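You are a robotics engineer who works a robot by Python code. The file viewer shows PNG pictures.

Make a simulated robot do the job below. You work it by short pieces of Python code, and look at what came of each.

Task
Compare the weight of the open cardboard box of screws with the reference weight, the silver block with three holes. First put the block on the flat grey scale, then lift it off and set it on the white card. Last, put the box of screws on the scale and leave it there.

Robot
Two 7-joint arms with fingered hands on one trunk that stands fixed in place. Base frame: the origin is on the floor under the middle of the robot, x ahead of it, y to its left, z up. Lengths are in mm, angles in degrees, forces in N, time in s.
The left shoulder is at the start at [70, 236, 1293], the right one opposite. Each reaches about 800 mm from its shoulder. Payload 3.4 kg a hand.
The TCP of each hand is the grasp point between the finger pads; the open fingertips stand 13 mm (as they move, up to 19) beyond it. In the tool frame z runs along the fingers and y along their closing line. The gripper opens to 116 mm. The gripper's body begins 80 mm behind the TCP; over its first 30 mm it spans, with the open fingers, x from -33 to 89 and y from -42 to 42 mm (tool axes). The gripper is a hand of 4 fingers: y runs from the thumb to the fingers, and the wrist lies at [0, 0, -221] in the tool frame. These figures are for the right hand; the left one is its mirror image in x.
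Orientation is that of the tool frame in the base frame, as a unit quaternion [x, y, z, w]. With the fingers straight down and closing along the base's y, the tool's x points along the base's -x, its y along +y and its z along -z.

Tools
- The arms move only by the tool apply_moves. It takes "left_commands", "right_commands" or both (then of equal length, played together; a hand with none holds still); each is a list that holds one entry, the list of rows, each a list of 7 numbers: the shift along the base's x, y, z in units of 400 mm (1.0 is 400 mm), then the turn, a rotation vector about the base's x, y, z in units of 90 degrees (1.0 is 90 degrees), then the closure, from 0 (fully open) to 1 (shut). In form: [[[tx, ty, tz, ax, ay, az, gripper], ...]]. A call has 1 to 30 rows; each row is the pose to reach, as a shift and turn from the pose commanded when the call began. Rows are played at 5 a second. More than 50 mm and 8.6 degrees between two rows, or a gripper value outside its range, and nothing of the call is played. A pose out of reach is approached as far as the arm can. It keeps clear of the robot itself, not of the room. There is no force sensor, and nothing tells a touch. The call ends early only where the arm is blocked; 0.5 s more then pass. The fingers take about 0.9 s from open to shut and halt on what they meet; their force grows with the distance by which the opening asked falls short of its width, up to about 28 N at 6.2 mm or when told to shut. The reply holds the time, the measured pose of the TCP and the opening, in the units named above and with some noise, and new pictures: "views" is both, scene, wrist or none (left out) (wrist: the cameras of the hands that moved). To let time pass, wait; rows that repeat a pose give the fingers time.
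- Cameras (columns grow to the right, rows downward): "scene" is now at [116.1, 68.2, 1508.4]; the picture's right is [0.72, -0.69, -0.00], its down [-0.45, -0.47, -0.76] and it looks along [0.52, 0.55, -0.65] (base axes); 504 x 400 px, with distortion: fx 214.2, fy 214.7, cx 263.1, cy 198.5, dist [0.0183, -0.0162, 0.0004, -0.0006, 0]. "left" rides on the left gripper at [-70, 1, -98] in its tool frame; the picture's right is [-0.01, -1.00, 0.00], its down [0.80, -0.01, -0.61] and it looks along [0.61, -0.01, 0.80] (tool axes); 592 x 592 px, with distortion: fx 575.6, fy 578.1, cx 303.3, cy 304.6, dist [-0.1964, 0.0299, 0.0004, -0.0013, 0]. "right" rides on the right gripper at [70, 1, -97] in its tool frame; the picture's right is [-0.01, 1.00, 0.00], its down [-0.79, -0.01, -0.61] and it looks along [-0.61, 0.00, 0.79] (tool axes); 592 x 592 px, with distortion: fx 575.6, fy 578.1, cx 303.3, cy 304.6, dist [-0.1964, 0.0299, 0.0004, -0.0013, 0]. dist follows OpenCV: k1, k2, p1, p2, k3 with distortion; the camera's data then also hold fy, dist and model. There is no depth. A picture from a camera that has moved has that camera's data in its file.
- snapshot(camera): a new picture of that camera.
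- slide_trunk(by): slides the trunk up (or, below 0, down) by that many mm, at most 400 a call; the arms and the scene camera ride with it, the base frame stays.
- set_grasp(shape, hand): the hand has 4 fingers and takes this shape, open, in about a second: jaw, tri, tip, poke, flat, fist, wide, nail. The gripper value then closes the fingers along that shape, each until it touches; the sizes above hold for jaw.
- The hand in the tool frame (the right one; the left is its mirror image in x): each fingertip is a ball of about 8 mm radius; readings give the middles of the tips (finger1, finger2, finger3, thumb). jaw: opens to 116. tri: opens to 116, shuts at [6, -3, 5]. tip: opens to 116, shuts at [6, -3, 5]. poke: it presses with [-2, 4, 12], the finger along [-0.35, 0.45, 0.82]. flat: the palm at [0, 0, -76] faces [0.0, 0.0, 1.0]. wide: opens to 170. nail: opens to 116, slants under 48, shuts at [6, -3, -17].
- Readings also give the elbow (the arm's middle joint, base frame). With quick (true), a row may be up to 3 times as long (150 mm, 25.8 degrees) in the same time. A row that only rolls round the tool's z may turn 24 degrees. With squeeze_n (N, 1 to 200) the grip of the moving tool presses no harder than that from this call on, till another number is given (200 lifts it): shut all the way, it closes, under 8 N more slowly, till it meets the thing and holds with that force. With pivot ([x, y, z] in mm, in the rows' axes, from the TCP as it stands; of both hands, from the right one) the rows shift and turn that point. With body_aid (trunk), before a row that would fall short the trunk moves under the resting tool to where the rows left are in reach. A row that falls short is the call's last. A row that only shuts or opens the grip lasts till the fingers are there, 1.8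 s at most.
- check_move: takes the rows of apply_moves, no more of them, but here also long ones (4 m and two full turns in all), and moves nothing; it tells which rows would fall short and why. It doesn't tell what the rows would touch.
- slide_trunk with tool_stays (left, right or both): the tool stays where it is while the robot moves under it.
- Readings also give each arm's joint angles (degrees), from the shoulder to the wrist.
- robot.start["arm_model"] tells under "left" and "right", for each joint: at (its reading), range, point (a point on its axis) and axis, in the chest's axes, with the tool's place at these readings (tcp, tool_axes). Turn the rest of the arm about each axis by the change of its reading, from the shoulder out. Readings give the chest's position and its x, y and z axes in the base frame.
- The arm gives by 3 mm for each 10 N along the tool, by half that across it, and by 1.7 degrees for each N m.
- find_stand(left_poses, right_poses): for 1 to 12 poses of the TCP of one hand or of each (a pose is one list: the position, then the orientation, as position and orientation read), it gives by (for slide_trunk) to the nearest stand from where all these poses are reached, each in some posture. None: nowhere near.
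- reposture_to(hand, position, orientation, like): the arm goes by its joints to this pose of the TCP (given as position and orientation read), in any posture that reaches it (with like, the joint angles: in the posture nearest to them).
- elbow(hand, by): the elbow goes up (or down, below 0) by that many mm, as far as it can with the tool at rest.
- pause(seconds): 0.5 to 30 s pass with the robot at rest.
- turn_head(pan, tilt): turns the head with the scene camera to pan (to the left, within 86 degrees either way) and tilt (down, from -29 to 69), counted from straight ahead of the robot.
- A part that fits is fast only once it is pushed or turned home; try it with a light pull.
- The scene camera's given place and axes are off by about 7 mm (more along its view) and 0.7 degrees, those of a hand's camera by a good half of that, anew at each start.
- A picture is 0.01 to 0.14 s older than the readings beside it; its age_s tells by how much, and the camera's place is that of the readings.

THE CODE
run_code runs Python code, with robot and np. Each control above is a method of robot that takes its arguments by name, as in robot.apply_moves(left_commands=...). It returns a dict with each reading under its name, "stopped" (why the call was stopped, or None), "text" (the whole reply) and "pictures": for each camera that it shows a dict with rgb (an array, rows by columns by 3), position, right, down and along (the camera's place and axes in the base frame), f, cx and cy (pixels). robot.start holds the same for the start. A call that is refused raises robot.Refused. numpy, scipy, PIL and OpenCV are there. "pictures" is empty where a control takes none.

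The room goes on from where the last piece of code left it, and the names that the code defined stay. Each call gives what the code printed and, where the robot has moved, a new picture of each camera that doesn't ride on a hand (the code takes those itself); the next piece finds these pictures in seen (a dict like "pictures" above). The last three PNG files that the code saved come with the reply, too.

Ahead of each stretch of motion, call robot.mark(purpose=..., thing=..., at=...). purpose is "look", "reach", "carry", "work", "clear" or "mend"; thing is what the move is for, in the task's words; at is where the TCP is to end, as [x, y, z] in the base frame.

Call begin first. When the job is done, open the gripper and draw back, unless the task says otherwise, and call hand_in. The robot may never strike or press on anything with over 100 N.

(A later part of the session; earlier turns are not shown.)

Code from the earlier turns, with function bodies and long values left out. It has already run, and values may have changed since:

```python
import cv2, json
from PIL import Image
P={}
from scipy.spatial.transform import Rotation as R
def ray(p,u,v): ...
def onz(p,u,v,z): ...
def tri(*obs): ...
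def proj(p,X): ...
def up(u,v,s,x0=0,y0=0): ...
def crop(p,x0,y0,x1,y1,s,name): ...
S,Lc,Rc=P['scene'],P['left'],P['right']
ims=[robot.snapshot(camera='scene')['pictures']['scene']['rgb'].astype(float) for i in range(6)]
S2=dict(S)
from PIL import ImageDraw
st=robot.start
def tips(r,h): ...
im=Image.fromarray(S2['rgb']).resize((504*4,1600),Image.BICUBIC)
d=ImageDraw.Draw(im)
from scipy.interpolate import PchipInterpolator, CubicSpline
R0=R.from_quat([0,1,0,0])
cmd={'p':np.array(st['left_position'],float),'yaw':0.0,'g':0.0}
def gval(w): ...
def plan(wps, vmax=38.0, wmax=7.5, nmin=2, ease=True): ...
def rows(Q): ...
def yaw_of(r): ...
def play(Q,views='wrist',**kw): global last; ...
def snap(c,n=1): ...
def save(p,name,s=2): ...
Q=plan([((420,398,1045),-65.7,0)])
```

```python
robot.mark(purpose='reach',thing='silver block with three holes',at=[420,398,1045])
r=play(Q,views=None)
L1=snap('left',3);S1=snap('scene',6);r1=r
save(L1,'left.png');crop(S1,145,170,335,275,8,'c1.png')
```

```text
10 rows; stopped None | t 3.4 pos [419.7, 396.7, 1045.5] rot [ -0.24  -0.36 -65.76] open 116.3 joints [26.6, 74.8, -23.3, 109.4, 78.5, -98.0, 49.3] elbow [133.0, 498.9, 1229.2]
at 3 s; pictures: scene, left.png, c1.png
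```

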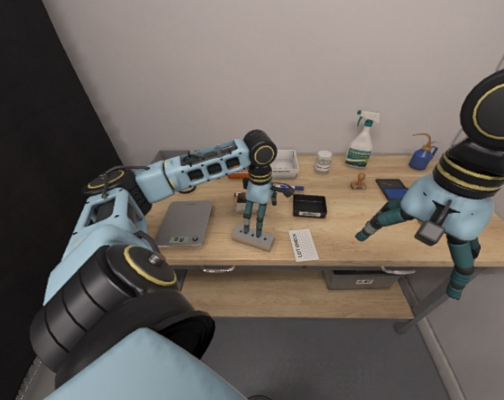

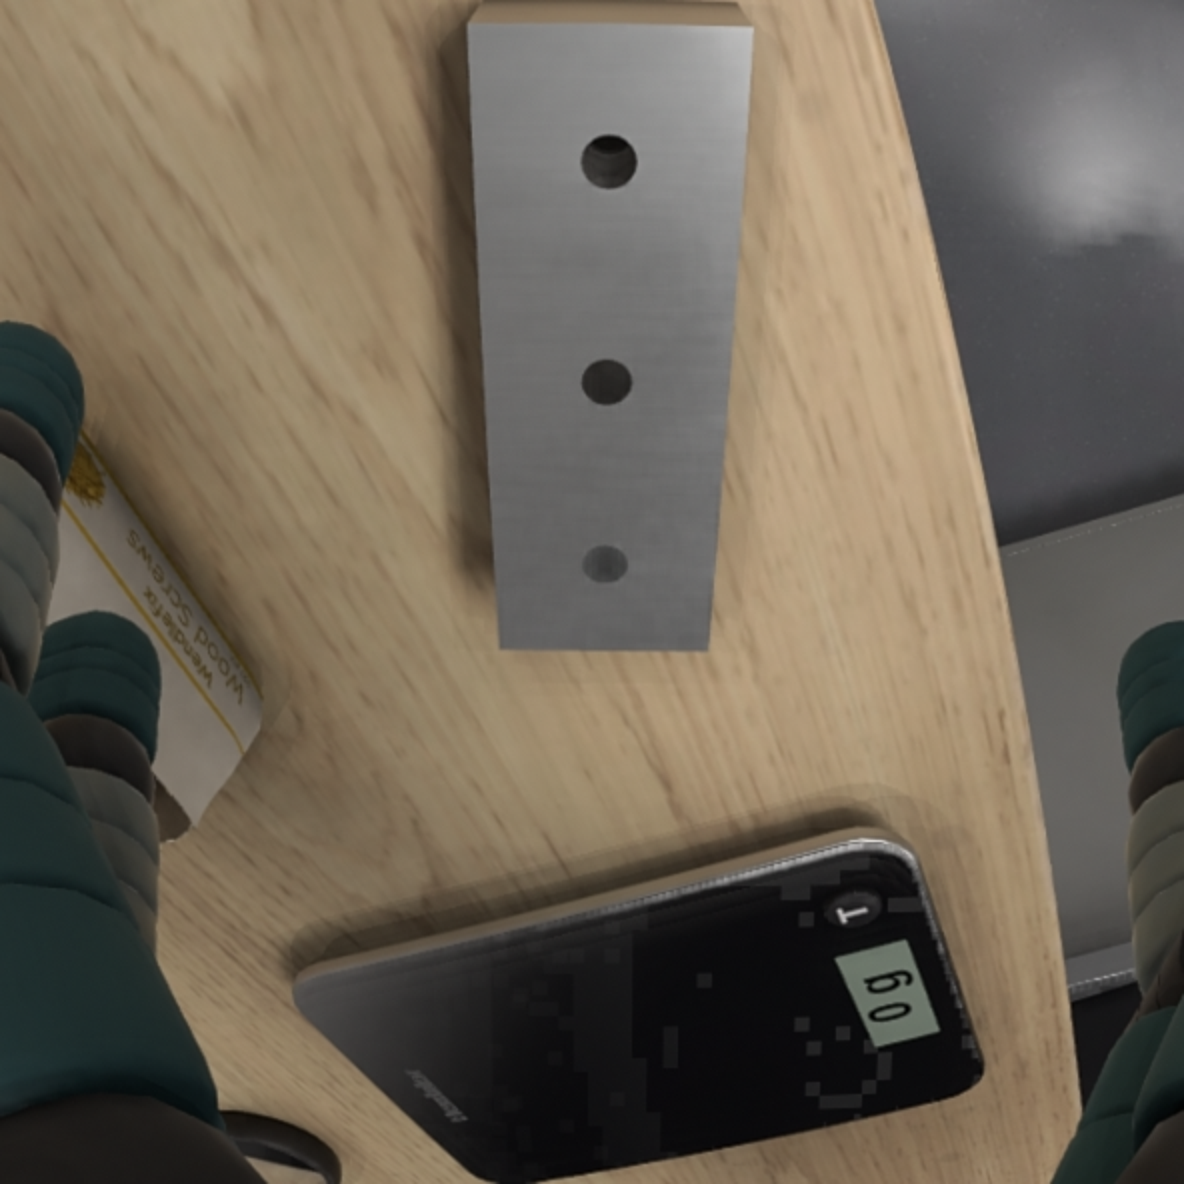

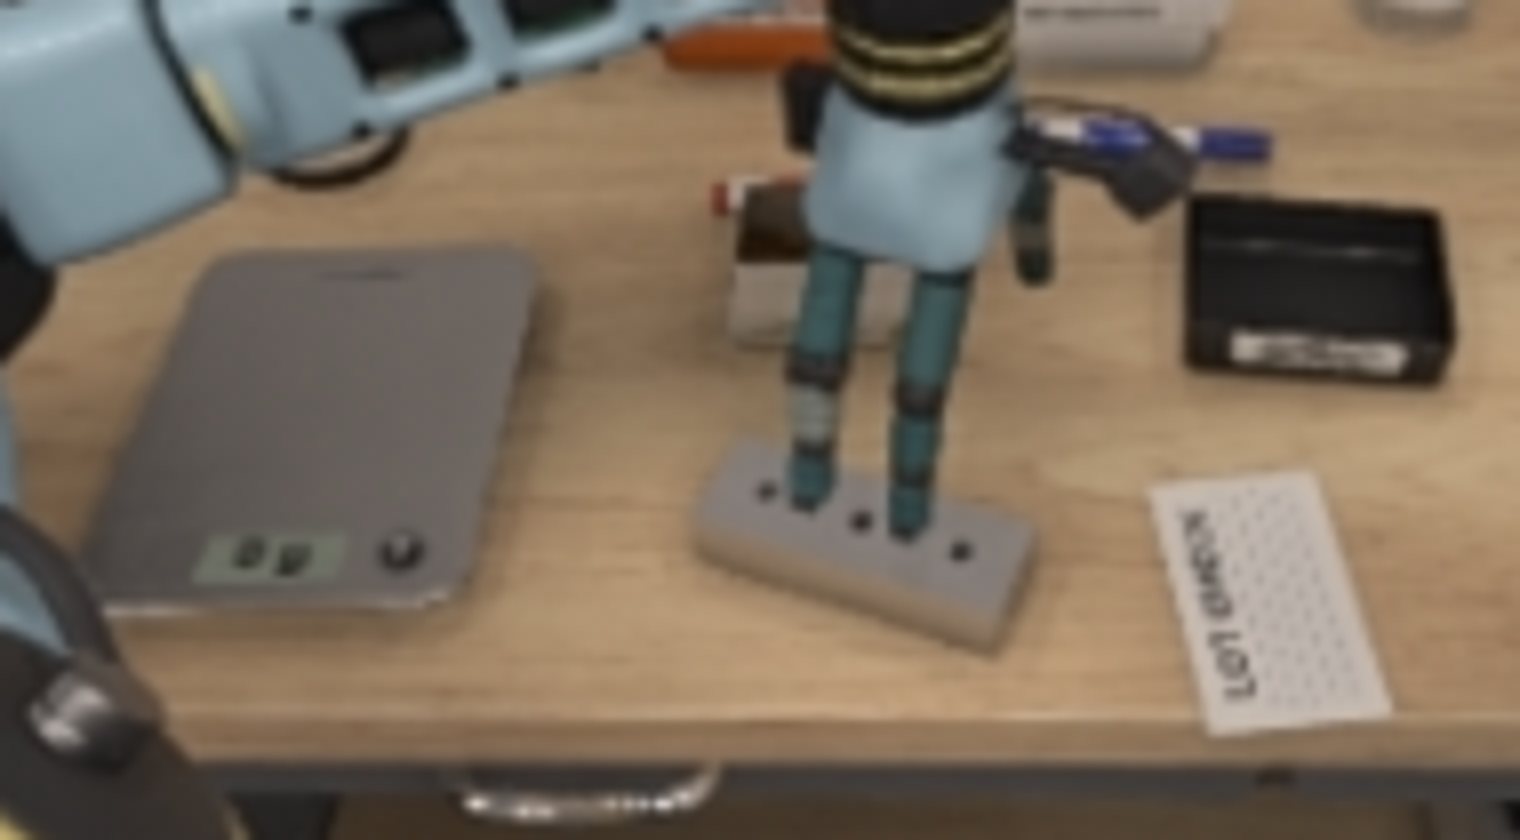

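```python
from scipy.optimize import least_squares
def corr(p,x):
    # x: 3 shift (camera axes), 3 rotation deg (camera axes)
    M=np.stack([p['right'],p['down'],p['along']],1)
    U,_,Vt=np.linalg.svd(M);M=U@Vt
    M2=M@R.from_rotvec(x[3:6],degrees=True).as_matrix()
    q=dict(p);q['position']=np.array(p['position'])+M@x[:3];q['right'],q['down'],q['along']=M2.T
    return q
V={'S0':(S,'s'),'S1':(S1,'s'),'L0':(Lc,'l'),'L1':(L1,'l'),'R0':(Rc,'r')}
s8=lambda u,v:up(u,v,8,145,170); s16=lambda u,v:up(u,v,16,220,180); w2=lambda u,v:up(u,v,2)
obs={
 'T':{'L0':w2(160,369),'L1':w2(852,909),'S0':s8(402,548)},
 'dFR':{'L0':w2(89,402),'L1':w2(835,957),'S0':s8(351,531)},
 'dNR':{'L0':w2(153,446),'L1':w2(906,940),'S0':s8(338,582)},
 'dNL':{'L0':w2(66,561),'L1':w2(940,1033),'S0':s8(194,585)},
 'dFL':{'L1':w2(876,1047),'S0':s8(209,534)},
 'bNL':{'L0':w2(388,38),'L1':w2(709,651),'S0':s16(183,878)},
 'bFL':{'L1':w2(499,649),'S0':s16(287,705)},
 'bFR':{'L1':w2(467,23),'S0':s16(878,888)},
 'bNR':{'L1':w2(754,27),'S0':s16(800,1070)},
 'h1':{'L1':w2(605,564),'S0':s16(335,822)},
 'h2':{'L1':w2(606.5,382),'S0':s16(523,882)},
 'h3':{'L1':w2(609,161.5),'S0':s16(724,943)},
 'cNL':{'R0':w2(1138,163),'S0':s8(1210,735)},
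 'cNR':{'R0':w2(1001,299),'S0':s8(1395,714)},
 'xNL':{'L1':w2(262,722),'S1':s8(728,343)},
 'bNRb':{'L1':w2(738,3),'S0':s16(790,1148)},
}
groups={'zt':['cNL','cNR','xNL','bNRb'],'zb':['bNL','bFL','bFR','bNR','h1','h2','h3'],'zs':['dFR','dNR','dNL','dFL']}
# fingertip ball centres in scene
ft=[]
T0=tips(st,'left');T0r=tips(st,'right');T1=tips(r1,'left')
f12=lambda u,v:up(u,v,12,175,150)
ft+=[('S0',T0[1],f12(435,558)),('S0',T0[2],f12(820,872)),('S0',T0[3],f12(957,775)),('S0',T0[0],f12(572,480))]
ft+=[('S0',T0r[0],up(185,295,8,337.5,200)),('S0',T0r[3],up(928,750,8,337.5,200))]
ft+=[('S1',T1[2],s8(809,492)),('S1',T1[3],s8(908,520)),('S1',T1[0],s8(1035,268))]
edges=[('L0',w2(835,0)),('L0',w2(330,483)),('L0',w2(165,650)),('L1',w2(875,0)),('L1',w2(1000,547)),('L1',w2(1080,1110)),('R0',w2(113,1010)),('S0',s8(200,718)),('S0',s8(1500,722))]
def bundle():
    global C,PT,Z
    names=list(obs)
    x0=np.r_[np.zeros(18),[915,940,930],[46,515]]
    init=[tri(*[(V[k][0],*uv) for k,uv in obs[n].items()])[0] for n in names]
    x0=np.r_[x0,np.ravel(init)]
    def res(x):
        C={'s':x[:6],'l':x[6:12],'r':x[12:18]}
        cams={k:corr(p,C[c]) for k,(p,c) in V.items()}
        e=[x[:3]/[4,4,7],x[3:6]/.5,x[6:9]/[2.5,2.5,4],x[9:12]/.3,x[12:15]/[2.5,2.5,4],x[15:18]/.3]
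        X=dict(zip(names,x[23:].reshape(-1,3)))
        for n in names:
            for k,uv in obs[n].items(): e.append((proj(cams[k],X[n])[0]-uv)/(.5 if k[0]=='S' else 1.2))
        for i,g in enumerate(['zt','zb','zs']):
            for n in groups[g]: e.append([(X[n][2]-x[18+i])/.5])
        for k,Xf,uv in ft: e.append((proj(cams[k],Xf)[0]-uv)/1.2)
        nn=np.array([np.cos(np.radians(x[21])),np.sin(np.radians(x[21]))])
        for k,uv in edges: e.append([(onz(cams[k],*uv,x[18])[:2]@nn-x[22])/2.])
        return np.concatenate(e)
    o=least_squares(res,x0,loss='soft_l1',f_scale=2)
    x=o.x;cov=np.linalg.inv(o.jac.T@o.jac);sd=np.sqrt(np.diag(cov))
    C={'s':x[:6],'l':x[6:12],'r':x[12:18]};PT=dict(zip(names,x[23:].reshape(-1,3)));Z=x[18:21]
    print('cost',o.cost,len(o.fun),np.abs(o.fun).max());print({k:v.round(2) for k,v in C.items()});print('z',x[18:23].round(1),sd[18:23].round(1))
    for n in names: print(n,PT[n].round(1))
bundle()
a,b,c,d=[PT[k] for k in('bNL','bFL','bFR','bNR')]
print('centre',(a+b+c+d)/4,'len',np.linalg.norm(a-d),np.linalg.norm(b-c),'wid',np.linalg.norm(a-b),np.linalg.norm(c-d))
v=(d+c-a-b);print(np.degrees(np.arctan2(v[1],v[0])))
```

```text
cost 20.035886533191366 134 2.7476468972470185
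{'s': array([-0.14, -2.83,  1.36, -1.05, -0.24,  0.69]), 'l': array([-3.81,  1.52,  0.02, -0.09, -0.13, -0.07]), 'r': array([ 6.36,  1.9 , -3.38, -0.16,  0.82,  0.21])}
z [902.4 932.  920.2  45.  518.3] [3.6 3.2 3.3 0.2 1.2]
T [262.9 563.4 922.4]
dFR [251.8 589.6 920.2]
dNR [235.6 572.  920.2]
dNL [191.5 613.3 920.2]
dFL [207.6 631.  920.2]
bNL [356.3 484.9 931.9]
bFL [401.9 505.1 932. ]
bFR [459.1 378.1 932. ]
bNR [413.6 357.6 932. ]
h1 [389.2 472.3 931.9]
h2 [407.7 431.5 931.9]
h3 [426.1 390.5 932. ]
cNL [449.5 272.2 902.4]
cNR [508.7 225.9 902.4]
xNL [447.9 582.5 902.5]
bNRb [413.4 357.7 902.5]
centre [407.71882538 431.4266382  931.96635805] len 139.63237657223823 139.33094300666252 wid 49.858143386012046 49.92276167990496
-65.7547112462036
at 3 s; pictures: none, as the robot has not moved
```

```python
robot.mark(purpose='reach',thing='silver block with three holes',at=[407.7,431.4,927])
r=play(plan([((409.5,427.5,1000),-65.7,gval(92)),((407.8,431.6,965),-65.7,gval(82))],vmax=25),views=None)
print(r['left_fingertips'])
L2=snap('left',3);S2_=snap('scene',6);r2=r
save(L2,'left.png');crop(S2_,145,170,335,275,8,'c1.png')
for n in ['h1','h2','bNL','bFL','T','dFR','dNR','dNL','dFL','xNL']: print(n,((proj(corr(L2,C['l']),PT[n])[0]+.5)*2-.5).round())
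```

```text
4 rows; stopped None | t 4.8 pos [405.3, 428.3, 963.5] rot [ -0.12  -0.12 -65.5 ] open 82.8 joints [14.3, 78.8, -25.8, 104.7, 76.7, -81.9, 43.9] elbow [110.0, 501.9, 1235.1]
[[-19.3, 48.6, 4.6], [19.0, 48.1, 4.6], [18.7, -48.0, 4.8], [-18.6, -48.4, 4.6]]
h1 [616. 676.]
h2 [621. 405.]
bNL [765. 793.]
bFL [461. 790.]
T [ 931. 1081.]
dFR [ 903. 1129.]
dNR [ 994. 1107.]
dNL [1021. 1196.]
dFL [ 942. 1215.]
xNL [155. 850.]
at 5 s; pictures: scene, left.png, c1.png
```

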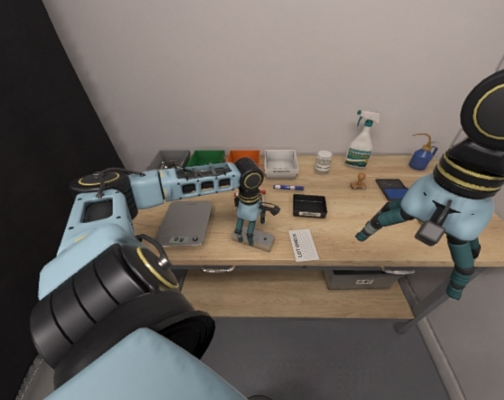

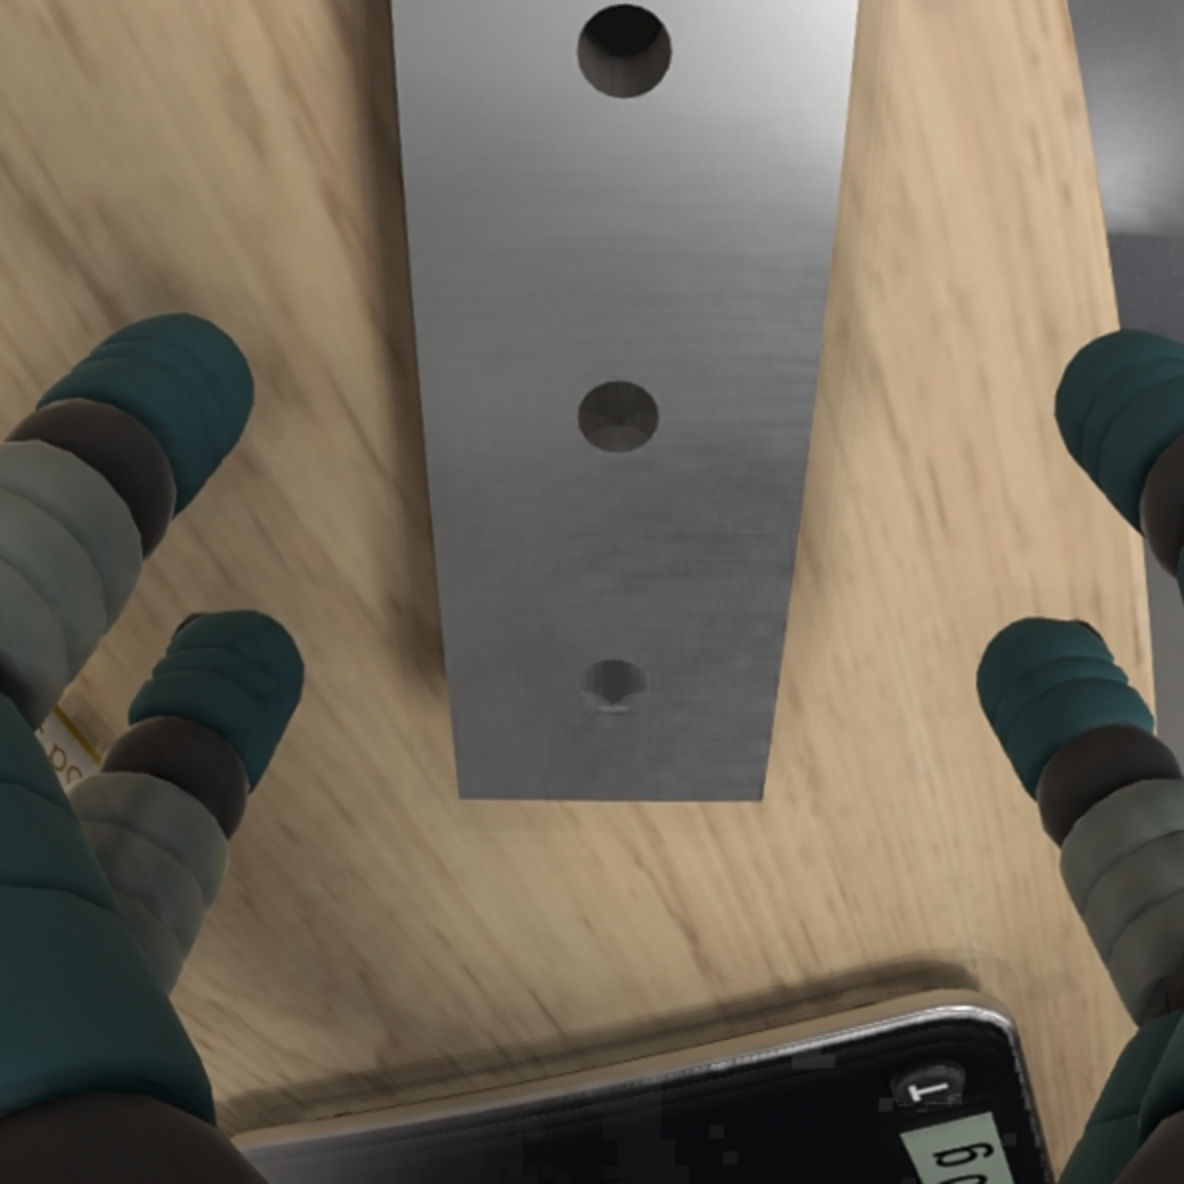

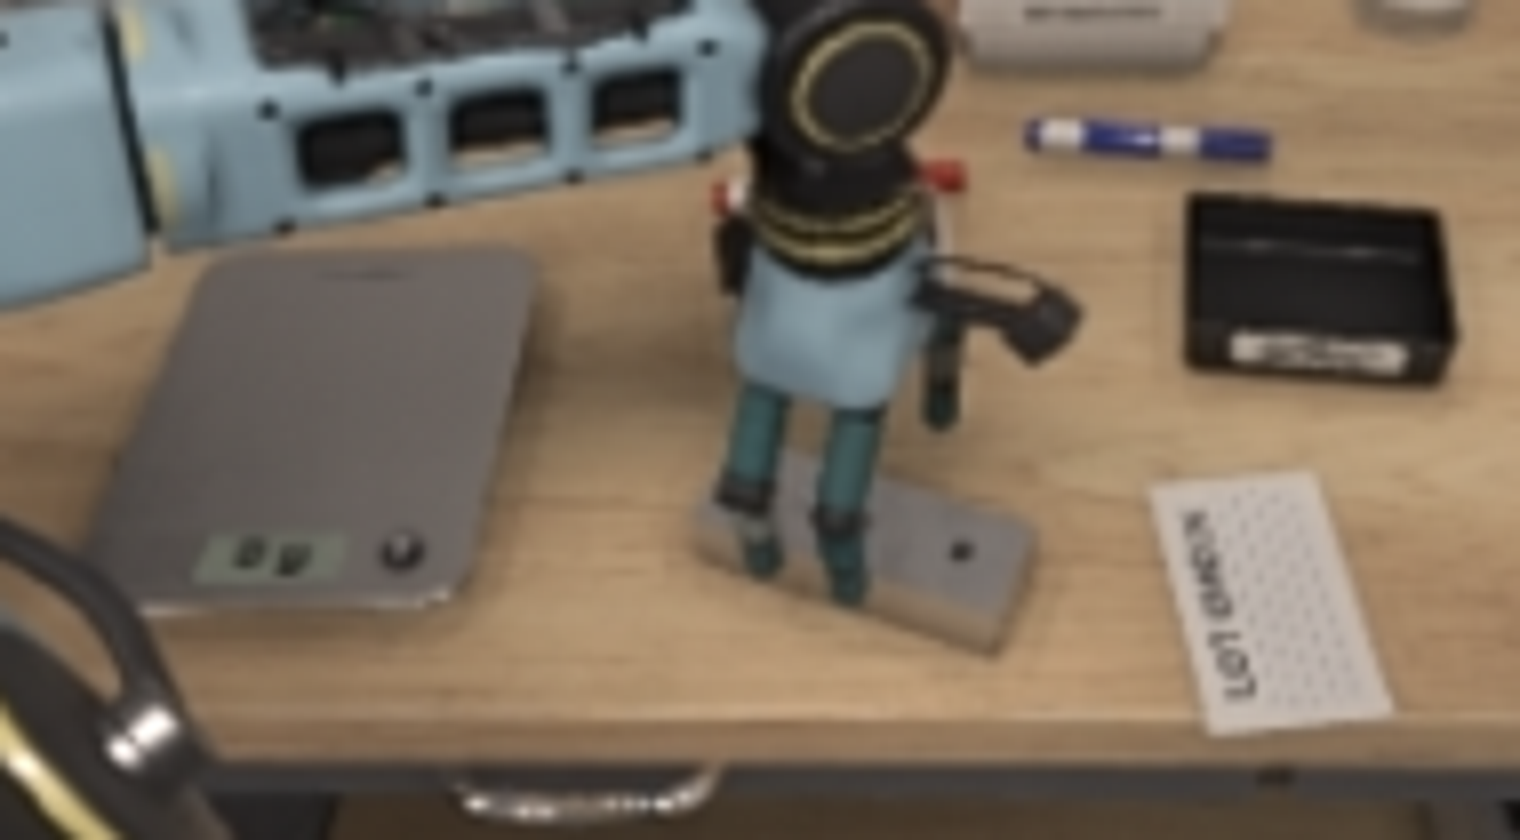

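```python
rr=robot.snapshot(camera='left');print({k:v for k,v in rr.items() if k not in('pictures','text')});print(rr['pictures']['left']['position'],L2['position'])
V['L2']=(L2,'l')
for n,uv in {'h1':(613,686),'h2':(618.5,416.5),'h3':(624.5,51),'bNL':(762,801),'bFL':(460,798),'T':(929,1088),'dFR':(900,1134),'dNR':(989,1112)}.items(): obs[n]['L2']=w2(*uv)
bundle()
a,b,c,d=[PT[k] for k in('bNL','bFL','bFR','bNR')]
print('centre',(a+b+c+d)/4,'len',np.linalg.norm(a-d),np.linalg.norm(b-c),'wid',np.linalg.norm(a-b),np.linalg.norm(c-d))
v=(d+c-a-b);print(np.degrees(np.arctan2(v[1],v[0])))
# fingertip projection in L2
for X in tips(r2,'left'): print(((proj(corr(L2,C['l']),X)[0]+.5)*2-.5).round(),((proj(L2,X)[0]+.5)*2-.5).round())
```

```text
{'stopped': None, 'taken': ''}
[ 434.5  368.9 1062.1] [ 434.5  368.9 1062.1]
cost 26.117689305574363 150 2.918451947927384
{'s': array([ 0.27, -2.69,  1.25, -0.99, -0.26,  0.78]), 'l': array([-1.81, -1.08, -1.03, -0.77, -0.33, -0.22]), 'r': array([ 6.6 ,  1.8 , -3.63, -0.15,  0.88,  0.19])}
z [904.7 934.2 923.7  45.  517.4] [3.  2.5 2.5 0.2 1.1]
T [263.1 561.7 926.2]
dFR [252.  588.1 923.7]
dNR [235.9 570.7 923.6]
dNL [191.4 611.9 923.7]
dFL [207.4 629.6 923.7]
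bNL [355.9 483.7 934.1]
bFL [401.  503.8 934.2]
bFR [458.1 377.  934.2]
bNR [413.1 356.7 934.2]
h1 [388.6 471.2 934.2]
h2 [407.  430.4 934.1]
h3 [425.2 389.9 934.1]
cNL [448.5 271.8 904.7]
cNR [507.4 225.7 904.7]
xNL [447.  582.2 904.8]
bNRb [412.9 357.2 904.8]
centre [407.03328872 430.29962715 934.16425024] len 139.37762030643646 139.17568200985323 wid 49.35833661893136 49.34505981647951
-65.74794272612333
[162. 355.] [135. 360.]
[235. 649.] [210. 657.]
[1035.  652.] [1017.  657.]
[1118.  372.] [1096.  373.]
at 5 s; pictures: none, as the robot has not moved
```

```python
robot.mark(purpose='reach',thing='silver block with three holes',at=[407.3,430.7,924])
r=play(plan([((407.5,431,924),-65.7,gval(76))],vmax=14),views=None)
L3=snap('left',2);save(L3,'left.png');print(r['left_fingertips'])
```

```text
3 rows; stopped None | t 6.0 pos [406.1, 428.3, 924.8] rot [ -0.12  -0.12 -65.5 ] open 76.5 joints [13.0, 74.4, -28.4, 101.2, 72.0, -78.6, 42.9] elbow [112.4, 493.7, 1212.6]
[[-19.6, 46.3, 5.2], [18.6, 45.2, 5.4], [18.9, -46.2, 4.8], [-19.3, -46.6, 5.7]]
at 6 s; pictures: scene, left.png
```

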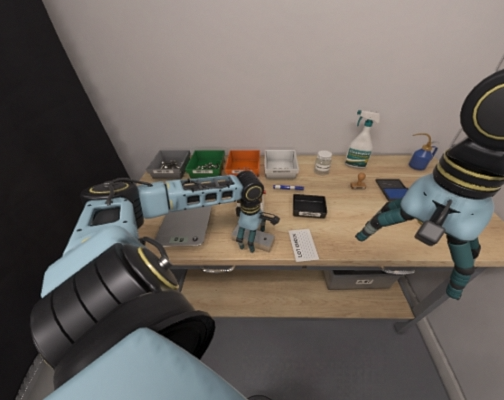

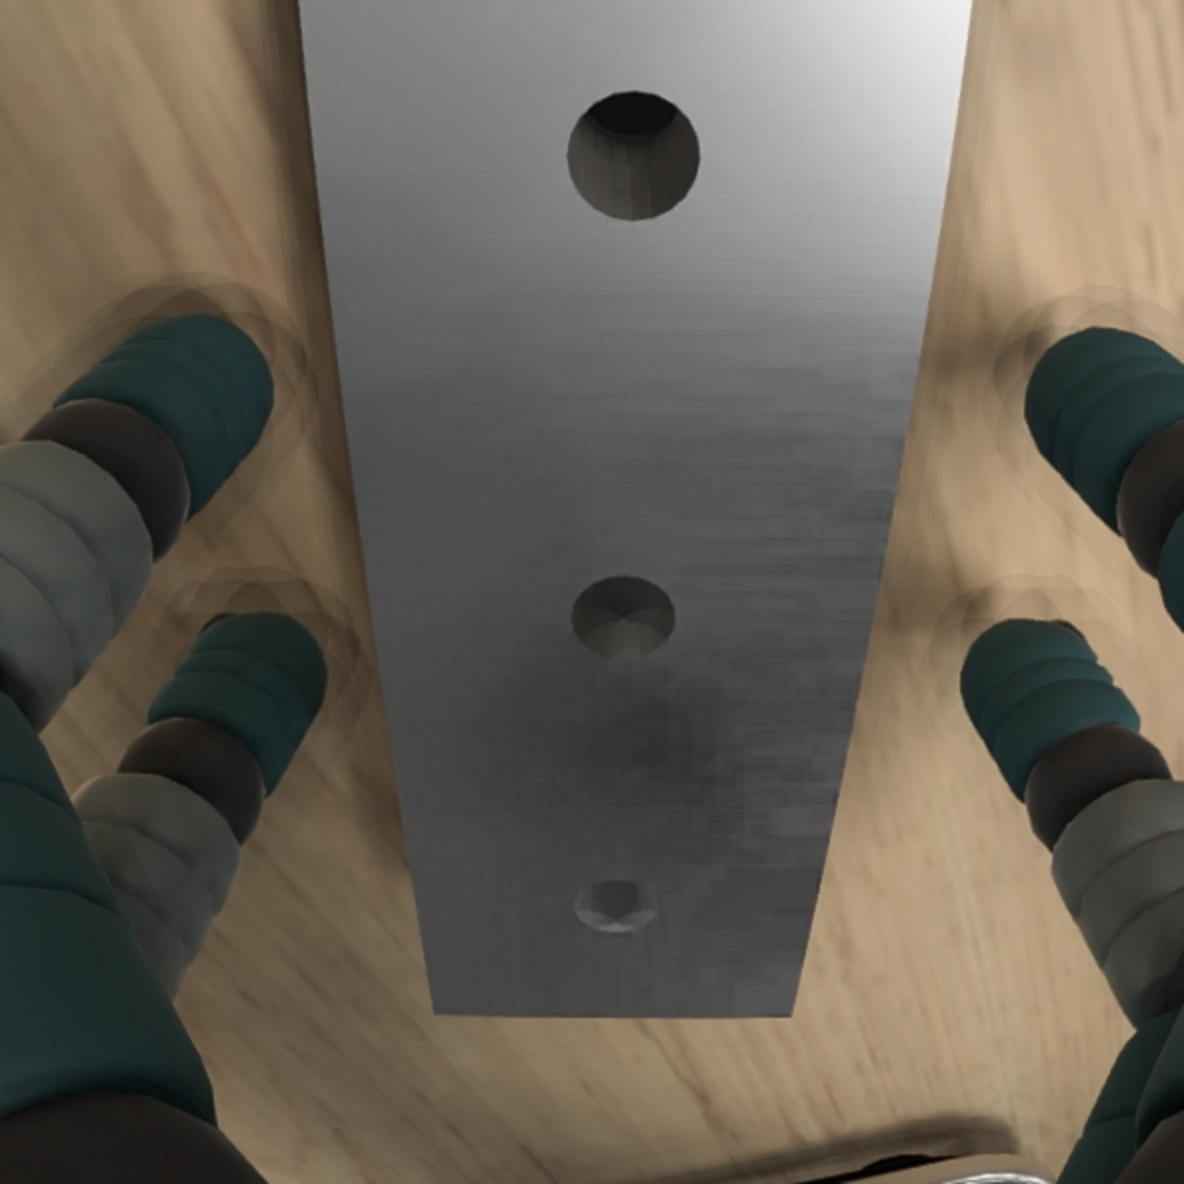

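```python
robot.mark(purpose='reach',thing='silver block with three holes',at=[407.3,430.7,924])
r=play([[*cmd['p'],cmd['yaw'],1.0]],views=None);print(r['left_fingertips'])
rg=r;L4=snap('left',2);save(L4,'left.png')
c1=corr(L1,C['l']);cs=corr(S,C['s'])
n_=np.array([np.cos(np.radians(45)),np.sin(np.radians(45))]);t_=np.array([n_[1],-n_[0]])
def tn(X): return np.array([X[:2]@t_,X[:2]@n_]).round(1)
for nm,uv in dict(r1=(330,972),r2=(850,842),n1=(922,880),n2=(980,1060),l1=(950,1103),l2=(560,1178),f1=(300,1005),f2=(470,1170)).items():
    X=onz(c1,*w2(*uv),923.7);print(nm,X.round(1),tn(X))
for k in['T','dFR','dFL']:print(k,tn(PT[k]))
card=np.array([onz(cs,*s8(u,v),904.7) for u,v in[(1150,485),(1315,472),(1395,714),(1210,735)]]);print(card.round(1),card.mean(0),[tn(x) for x in card])
v=card[0]+card[1]-card[2]-card[3];print(np.degrees(np.arctan2(v[1],v[0])),np.linalg.norm(v)/2,np.linalg.norm(card[0]-card[1]))
```

```text
1 rows; stopped None | t 8.9 pos [406.8, 428.3, 923.7] rot [ -0.12  -0.12 -65.5 ] open 42.2 joints [13.2, 74.1, -28.5, 101.0, 71.7, -78.8, 42.8] elbow [113.2, 495.7, 1213.9]
[[-18.3, 32.7, 5.1], [19.6, 33.4, 4.6], [18.5, -25.6, 4.7], [-19.1, -25.8, 3.3]]
r1 [399.1 667.  923.7] [-189.5  753.9]
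r2 [279.4 537.2 923.7] [-182.3  577.4]
n1 [249.1 543.2 923.7] [-208.   560.2]
n2 [163.6 623.3 923.7] [-325.1  556.4]
l1 [154.  654.8 923.7] [-354.1  571.8]
l2 [269.3 774.8 923.7] [-357.4  738.3]
f1 [403.2 692.  923.7] [-204.2  774.4]
f2 [306.3 785.2 923.7] [-338.6  771.8]
T [-211.1  583.2]
dFR [-237.7  594. ]
dFL [-298.6  591.9]
[[528.  372.7 904.7]
 [587.  324.9 904.7]
 [508.3 226.6 904.7]
 [448.2 272.4 904.7]] [517.8579342  299.16716058 904.7       ] [array([109.8, 636.9]), array([185.4, 644.8]), array([199.1, 519.6]), array([124.3, 509.6])]
51.391656010490514 127.0369849392358 75.99489587267043
at 9 s; pictures: scene, left.png
```

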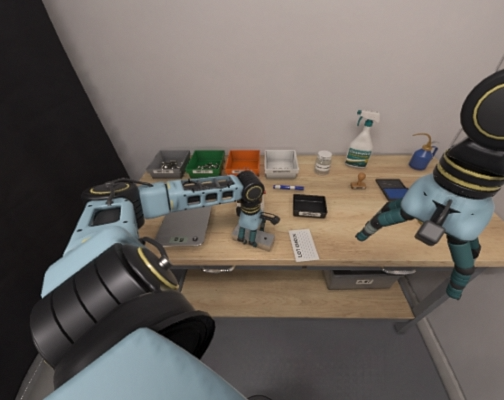

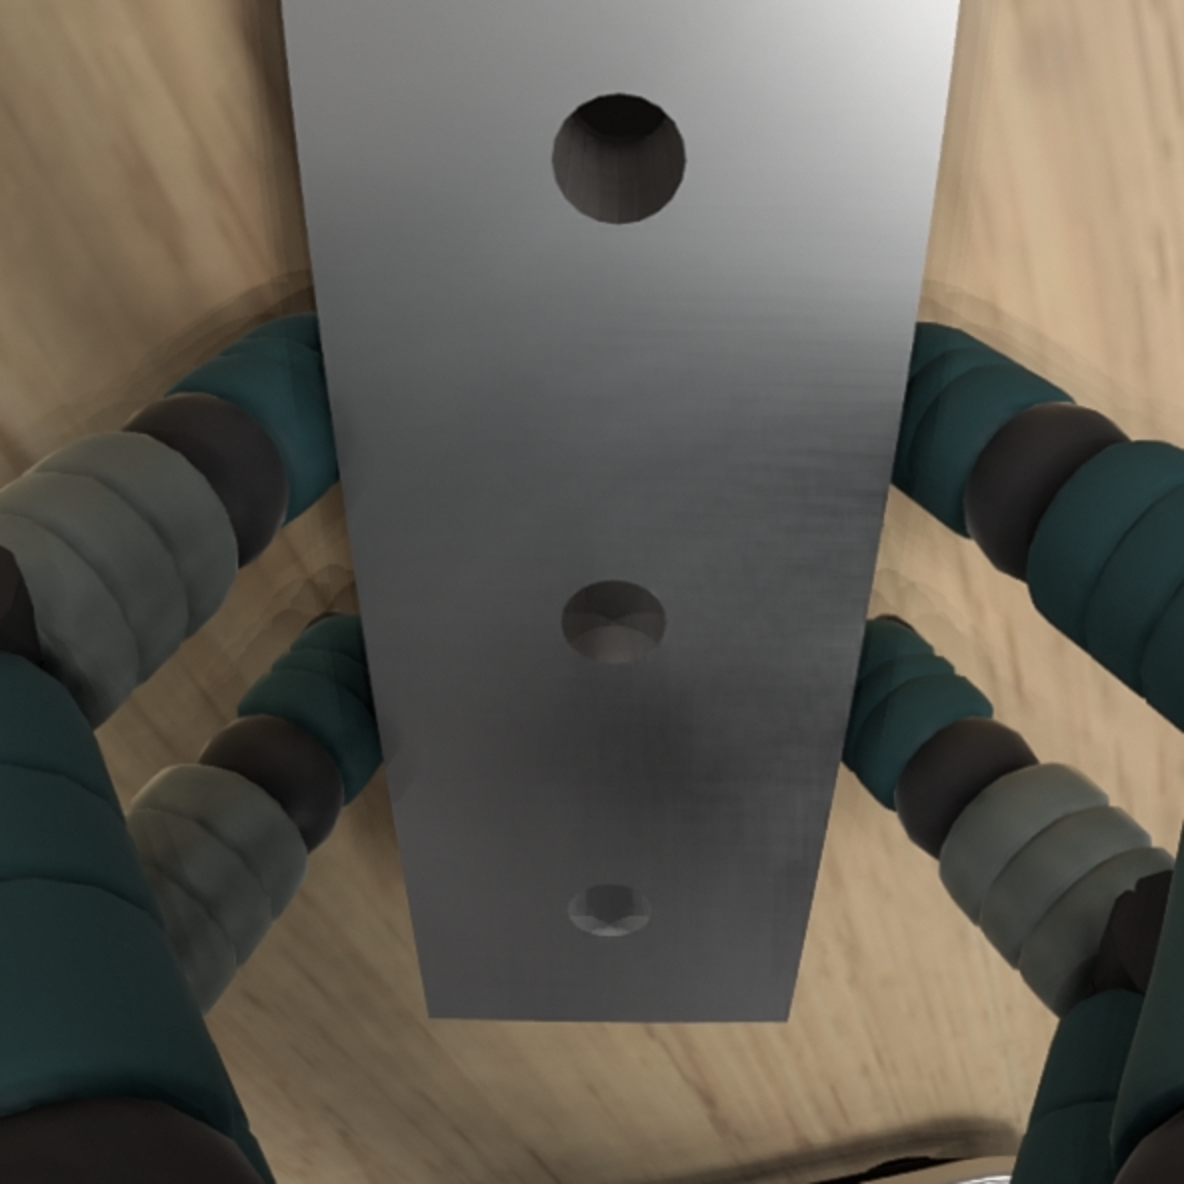

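```python
V['L3']=(L3,'l')
for n,uv in {'h1':(615,906.5),'h2':(623.5,617),'h3':(633.5,156),'bNL':(791,1017),'bFL':(434,1014)}.items(): pass
# in the L3 picture the upper hole is the middle one? check by projection
for n in ['h1','h2','h3','bNL','bFL']: print(n,((proj(corr(L3,C['l']),PT[n])[0]+.5)*2-.5).round())
def xy(t,n): return (t*t_+n*n_)
sp=xy(-271,678);print(sp)
robot.mark(purpose='carry',thing='silver block with three holes',at=[sp[0],sp[1],943])
Q=plan([((407,432,950),-65.7,1),((390,468,985),-65.7,1),((305,638,988),-65.7,1),((sp[0]+1,sp[1]+1,968),-65.7,1)],vmax=28)
print(Q.round(0))
r=play(Q,views=None)
L5=snap('left',2);save(L5,'left.png');S5=snap('scene',6);crop(S5,145,170,335,275,8,'c1.png');r5=r
```

```text
h1 [602. 913.]
h2 [607. 625.]
h3 [613. 159.]
bNL [ 780. 1023.]
bFL [ 421. 1020.]
[287.79245994 671.04433535]
[[407. 431. 941. -66.   1.]
 [405. 435. 960. -66.   1.]
 [396. 455. 980. -66.   1.]
 [385. 478. 985. -66.   1.]
 [372. 505. 986. -66.   1.]
 [357. 534. 987. -66.   1.]
 [342. 564. 988. -66.   1.]
 [327. 594. 988. -66.   1.]
 [314. 620. 988. -66.   1.]
 [303. 642. 988. -66.   1.]
 [295. 659. 978. -66.   1.]
 [289. 672. 968. -66.   1.]]
12 rows; stopped None | t 11.8 pos [287.6, 670.5, 968.0] rot [ -0.24  -0.12 -65.66] open 0.1 joints [14.6, 104.6, -54.4, 75.0, 118.0, -57.9, -7.7] elbow [74.1, 508.8, 1340.1]
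at 12 s; pictures: scene, left.png, c1.png
```

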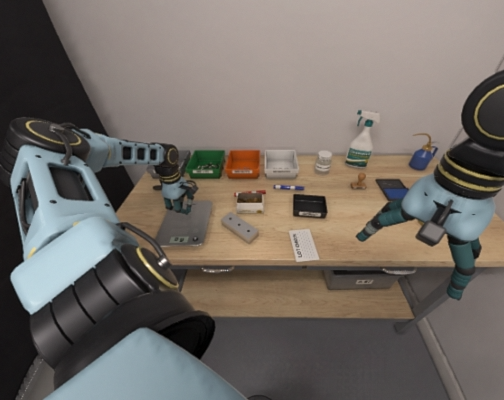

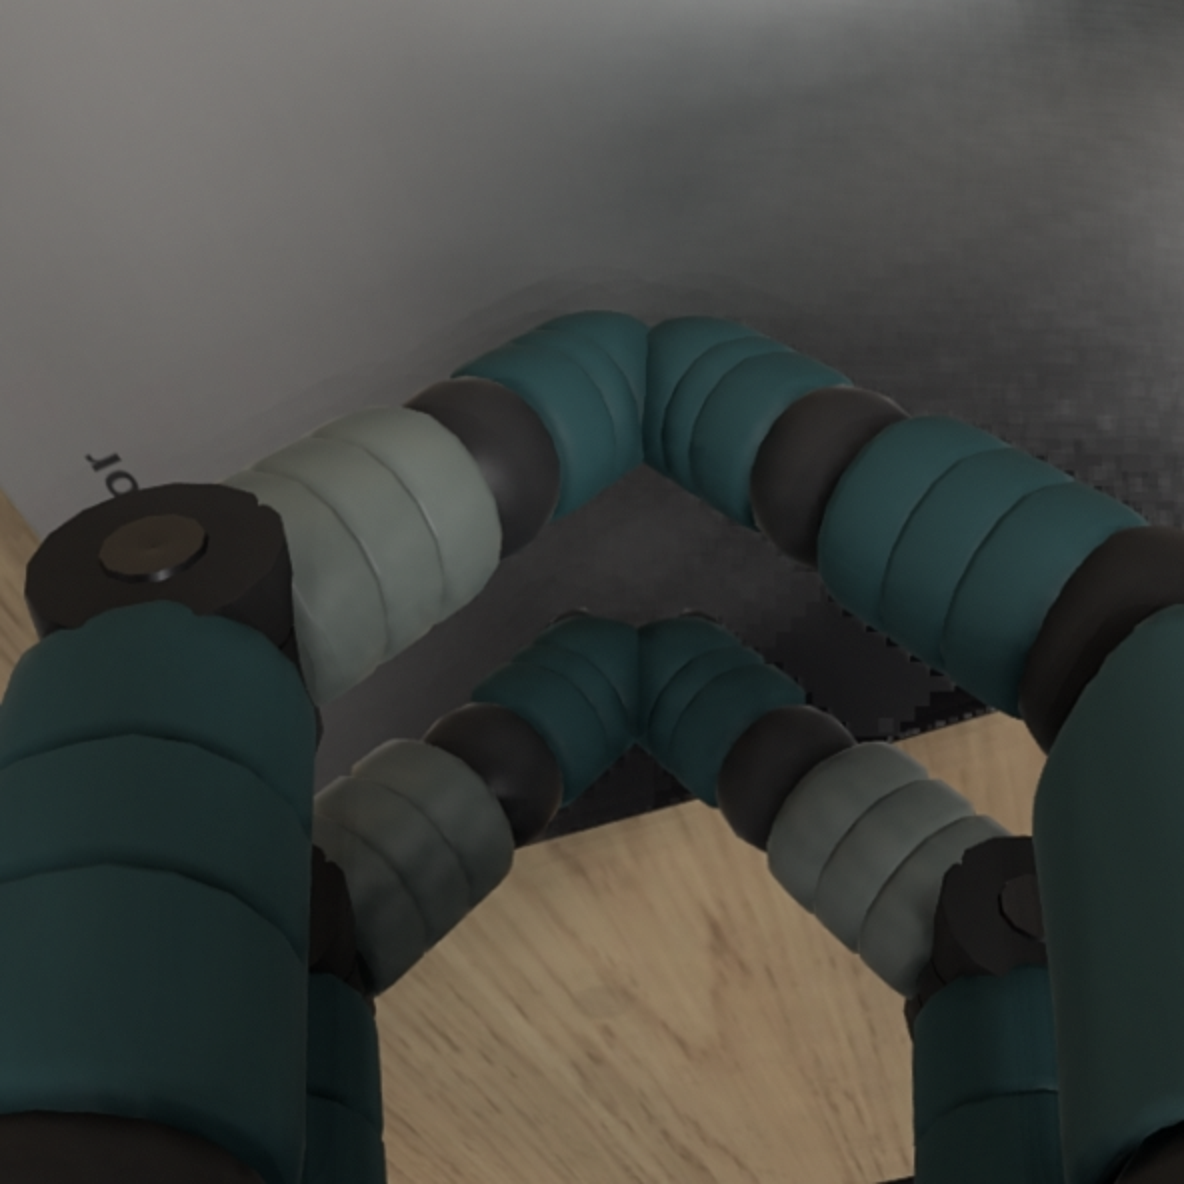

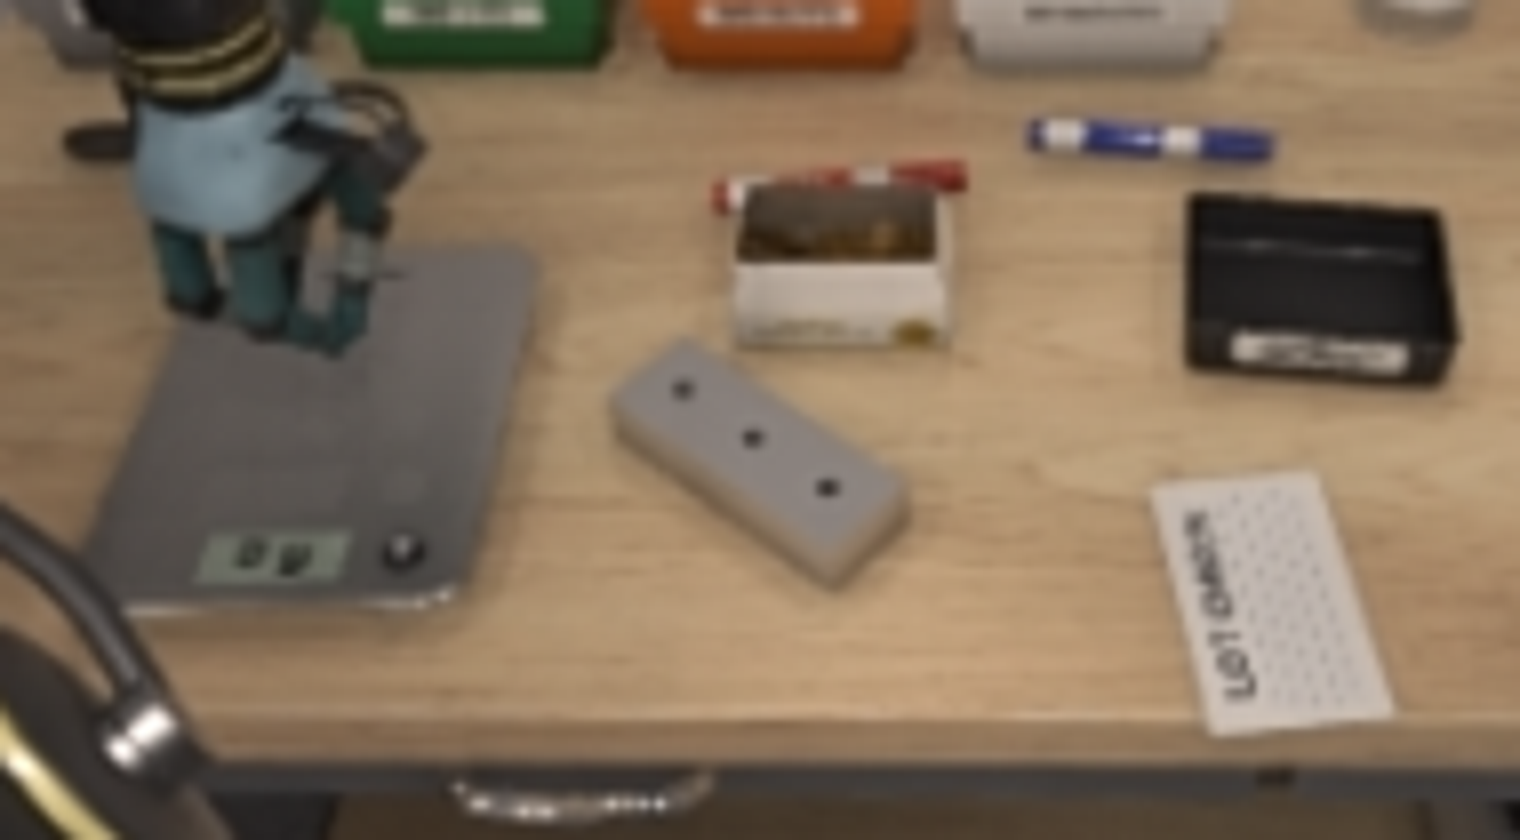

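```python
print(r5['left_fingertips']);print(r5['text'])
cs5=corr(S5,C['s'])
# compare with earlier for bias
for nm,p,uvs in[('old',cs,[s16(335,822),s16(523,882),s16(724,943)]),('new',cs5,[s8(684,389),s8(753,437),s8(828,487)])]:
    H=np.array([onz(p,*uv,934.2) for uv in uvs]);v=H[2]-H[0];print(nm,H.round(1),np.degrees(np.arctan2(v[1],v[0])),np.linalg.norm(v))
Hn=H
print('corners',[onz(cs5,*s8(*uv),934.2).round() for uv in[(683,340),(912,487),(835,562),(607,402)]])
crop(S5,215,180,285,250,16,'c1.png')
for uv in[(733,347),(950,345)]: X=onz(cs5,*s8(*uv),904.7);print(X.round(1),tn(X))
for z in(950,955,960,965):
    print(z,[tn(onz(cs5,*s8(*uv),z)) for uv in[(735,263),(940,262),(936,185),(745,185)]])
print('marker',[tn(onz(cs5,*s8(*uv),912)) for uv in[(715,197),(965,175)]])
```

```text
[[-19.3, 4.6, 4.3], [19.1, 6.3, 4.7], [18.3, -3.5, 4.1], [-18.8, -4.1, 4.1]]
clock: 11.8
left_position: [287.6, 670.5, 968.0]
left_orientation: [0.542, 0.84, -0.002, 0.001]
left_opening: 0.1
left_shape: jaw
left_fingertips: [[-19.3, 4.6, 4.3], [19.1, 6.3, 4.7], [18.3, -3.5, 4.1], [-18.8, -4.1, 4.1]]
left_joint angles: [14.6, 104.6, -54.4, 75.0, 118.0, -57.9, -7.7]
left_elbow: [74.1, 508.8, 1340.1]
right_position: [407.9, 54.4, 1226.8]
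right_orientation: [0.0, 1.0, -0.001, -0.001]
right_opening: 116.1
right_shape: jaw
right_fingertips: [[19.6, 66.1, 5.2], [-18.8, 65.7, 4.5], [-18.5, -66.3, 5.6], [19.0, -65.5, 5.5]]
right_joint angles: [92.9, 1.4, -64.9, 83.6, 90.2, -115.3, -7.1]
right_elbow: [342.0, -217.1, 1320.2]
left joints allow a turn about the tool's z of: [160.0, -200.0]
trunk travel left (down, up): [-800.0, 140.0]
chest position: [4.0, 3.6, 1292.5]
chest axes: [[1.0, 0.0, -0.0021], [0.0, 1.0, -0.0023], [0.0021, 0.0023, 1.0]]
head pan, tilt: [46.2, 40.7]
old [[388.6 472.  934.2]
 [406.5 431.3 934.2]
 [425.5 389.8 934.2]] -65.77654131708137 90.05341585959185
new [[399.7 545.2 934.2]
 [403.6 500.4 934.2]
 [408.5 455.3 934.2]] -84.35635453416909 90.29077830043174
corners [array([419., 571., 934.]), array([434., 430., 934.]), array([384., 423., 934.]), array([370., 564., 934.])]
[448.5 574.8 904.7] [-89.3 723.6]
[525.2 500.3 904.7] [ 17.6 725.1]
950 [array([-85.3, 735.6]), array([ 13.3, 736.3]), array([ 10.2, 793.3]), array([-86.4, 793.4])]
955 [array([-84.2, 730.2]), array([ 13.4, 730.9]), array([ 10.4, 787.4]), array([-85.4, 787.5])]
960 [array([-83.2, 724.8]), array([ 13.6, 725.5]), array([ 10.6, 781.5]), array([-84.3, 781.6])]
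965 [array([-82.1, 719.4]), array([ 13.8, 720.1]), array([ 10.8, 775.6]), array([-83.2, 775.7])]
marker [array([-109.7,  828.3]), array([ 24.2, 846.4])]
at 12 s; pictures: c1.png
```

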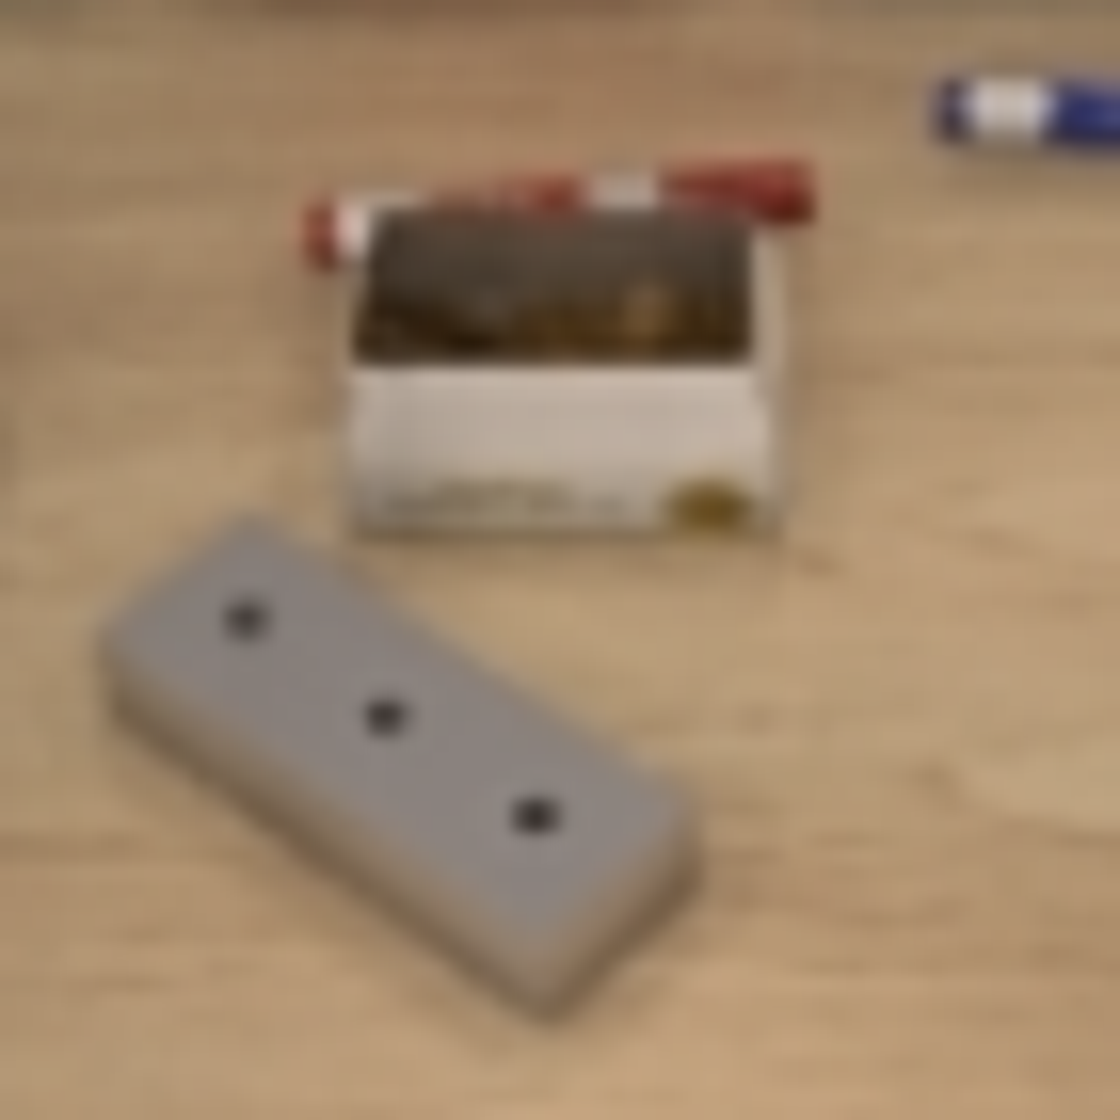

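```python
robot.mark(purpose='mend',thing='silver block with three holes',at=[404,500,921])
Q=plan([((310,630,995),-69,gval(25)),((385,520,1000),-82,gval(72)),((404,500.5,970),-84.4,gval(74))],vmax=32)
print(Q.round(1))
r=play(Q,views=None);r6=r
L6=snap('left',3);save(L6,'left.png');print(r['left_fingertips'])
```

```text
[[ 2.956e+02  6.574e+02  9.804e+02 -6.670e+01  9.000e-01]
 [ 3.065e+02  6.363e+02  9.936e+02 -6.840e+01  8.000e-01]
 [ 3.222e+02  6.093e+02  9.967e+02 -7.110e+01  7.000e-01]
 [ 3.424e+02  5.776e+02  9.986e+02 -7.480e+01  6.000e-01]
 [ 3.637e+02  5.471e+02  9.996e+02 -7.860e+01  4.000e-01]
 [ 3.820e+02  5.235e+02  1.000e+03 -8.160e+01  4.000e-01]
 [ 3.953e+02  5.088e+02  9.887e+02 -8.340e+01  4.000e-01]
 [ 4.040e+02  5.005e+02  9.700e+02 -8.440e+01  4.000e-01]]
8 rows; stopped None | t 14.7 pos [402.3, 499.6, 970.4] rot [  0.13   0.25 -84.32] open 74.6 joints [12.5, 84.8, -25.4, 95.3, 83.2, -77.7, 13.5] elbow [100.8, 508.5, 1264.4]
[[-18.9, 45.2, 4.9], [18.8, 44.9, 4.7], [19.7, -44.6, 5.0], [-18.9, -44.3, 4.5]]
at 15 s; pictures: scene, left.png
```

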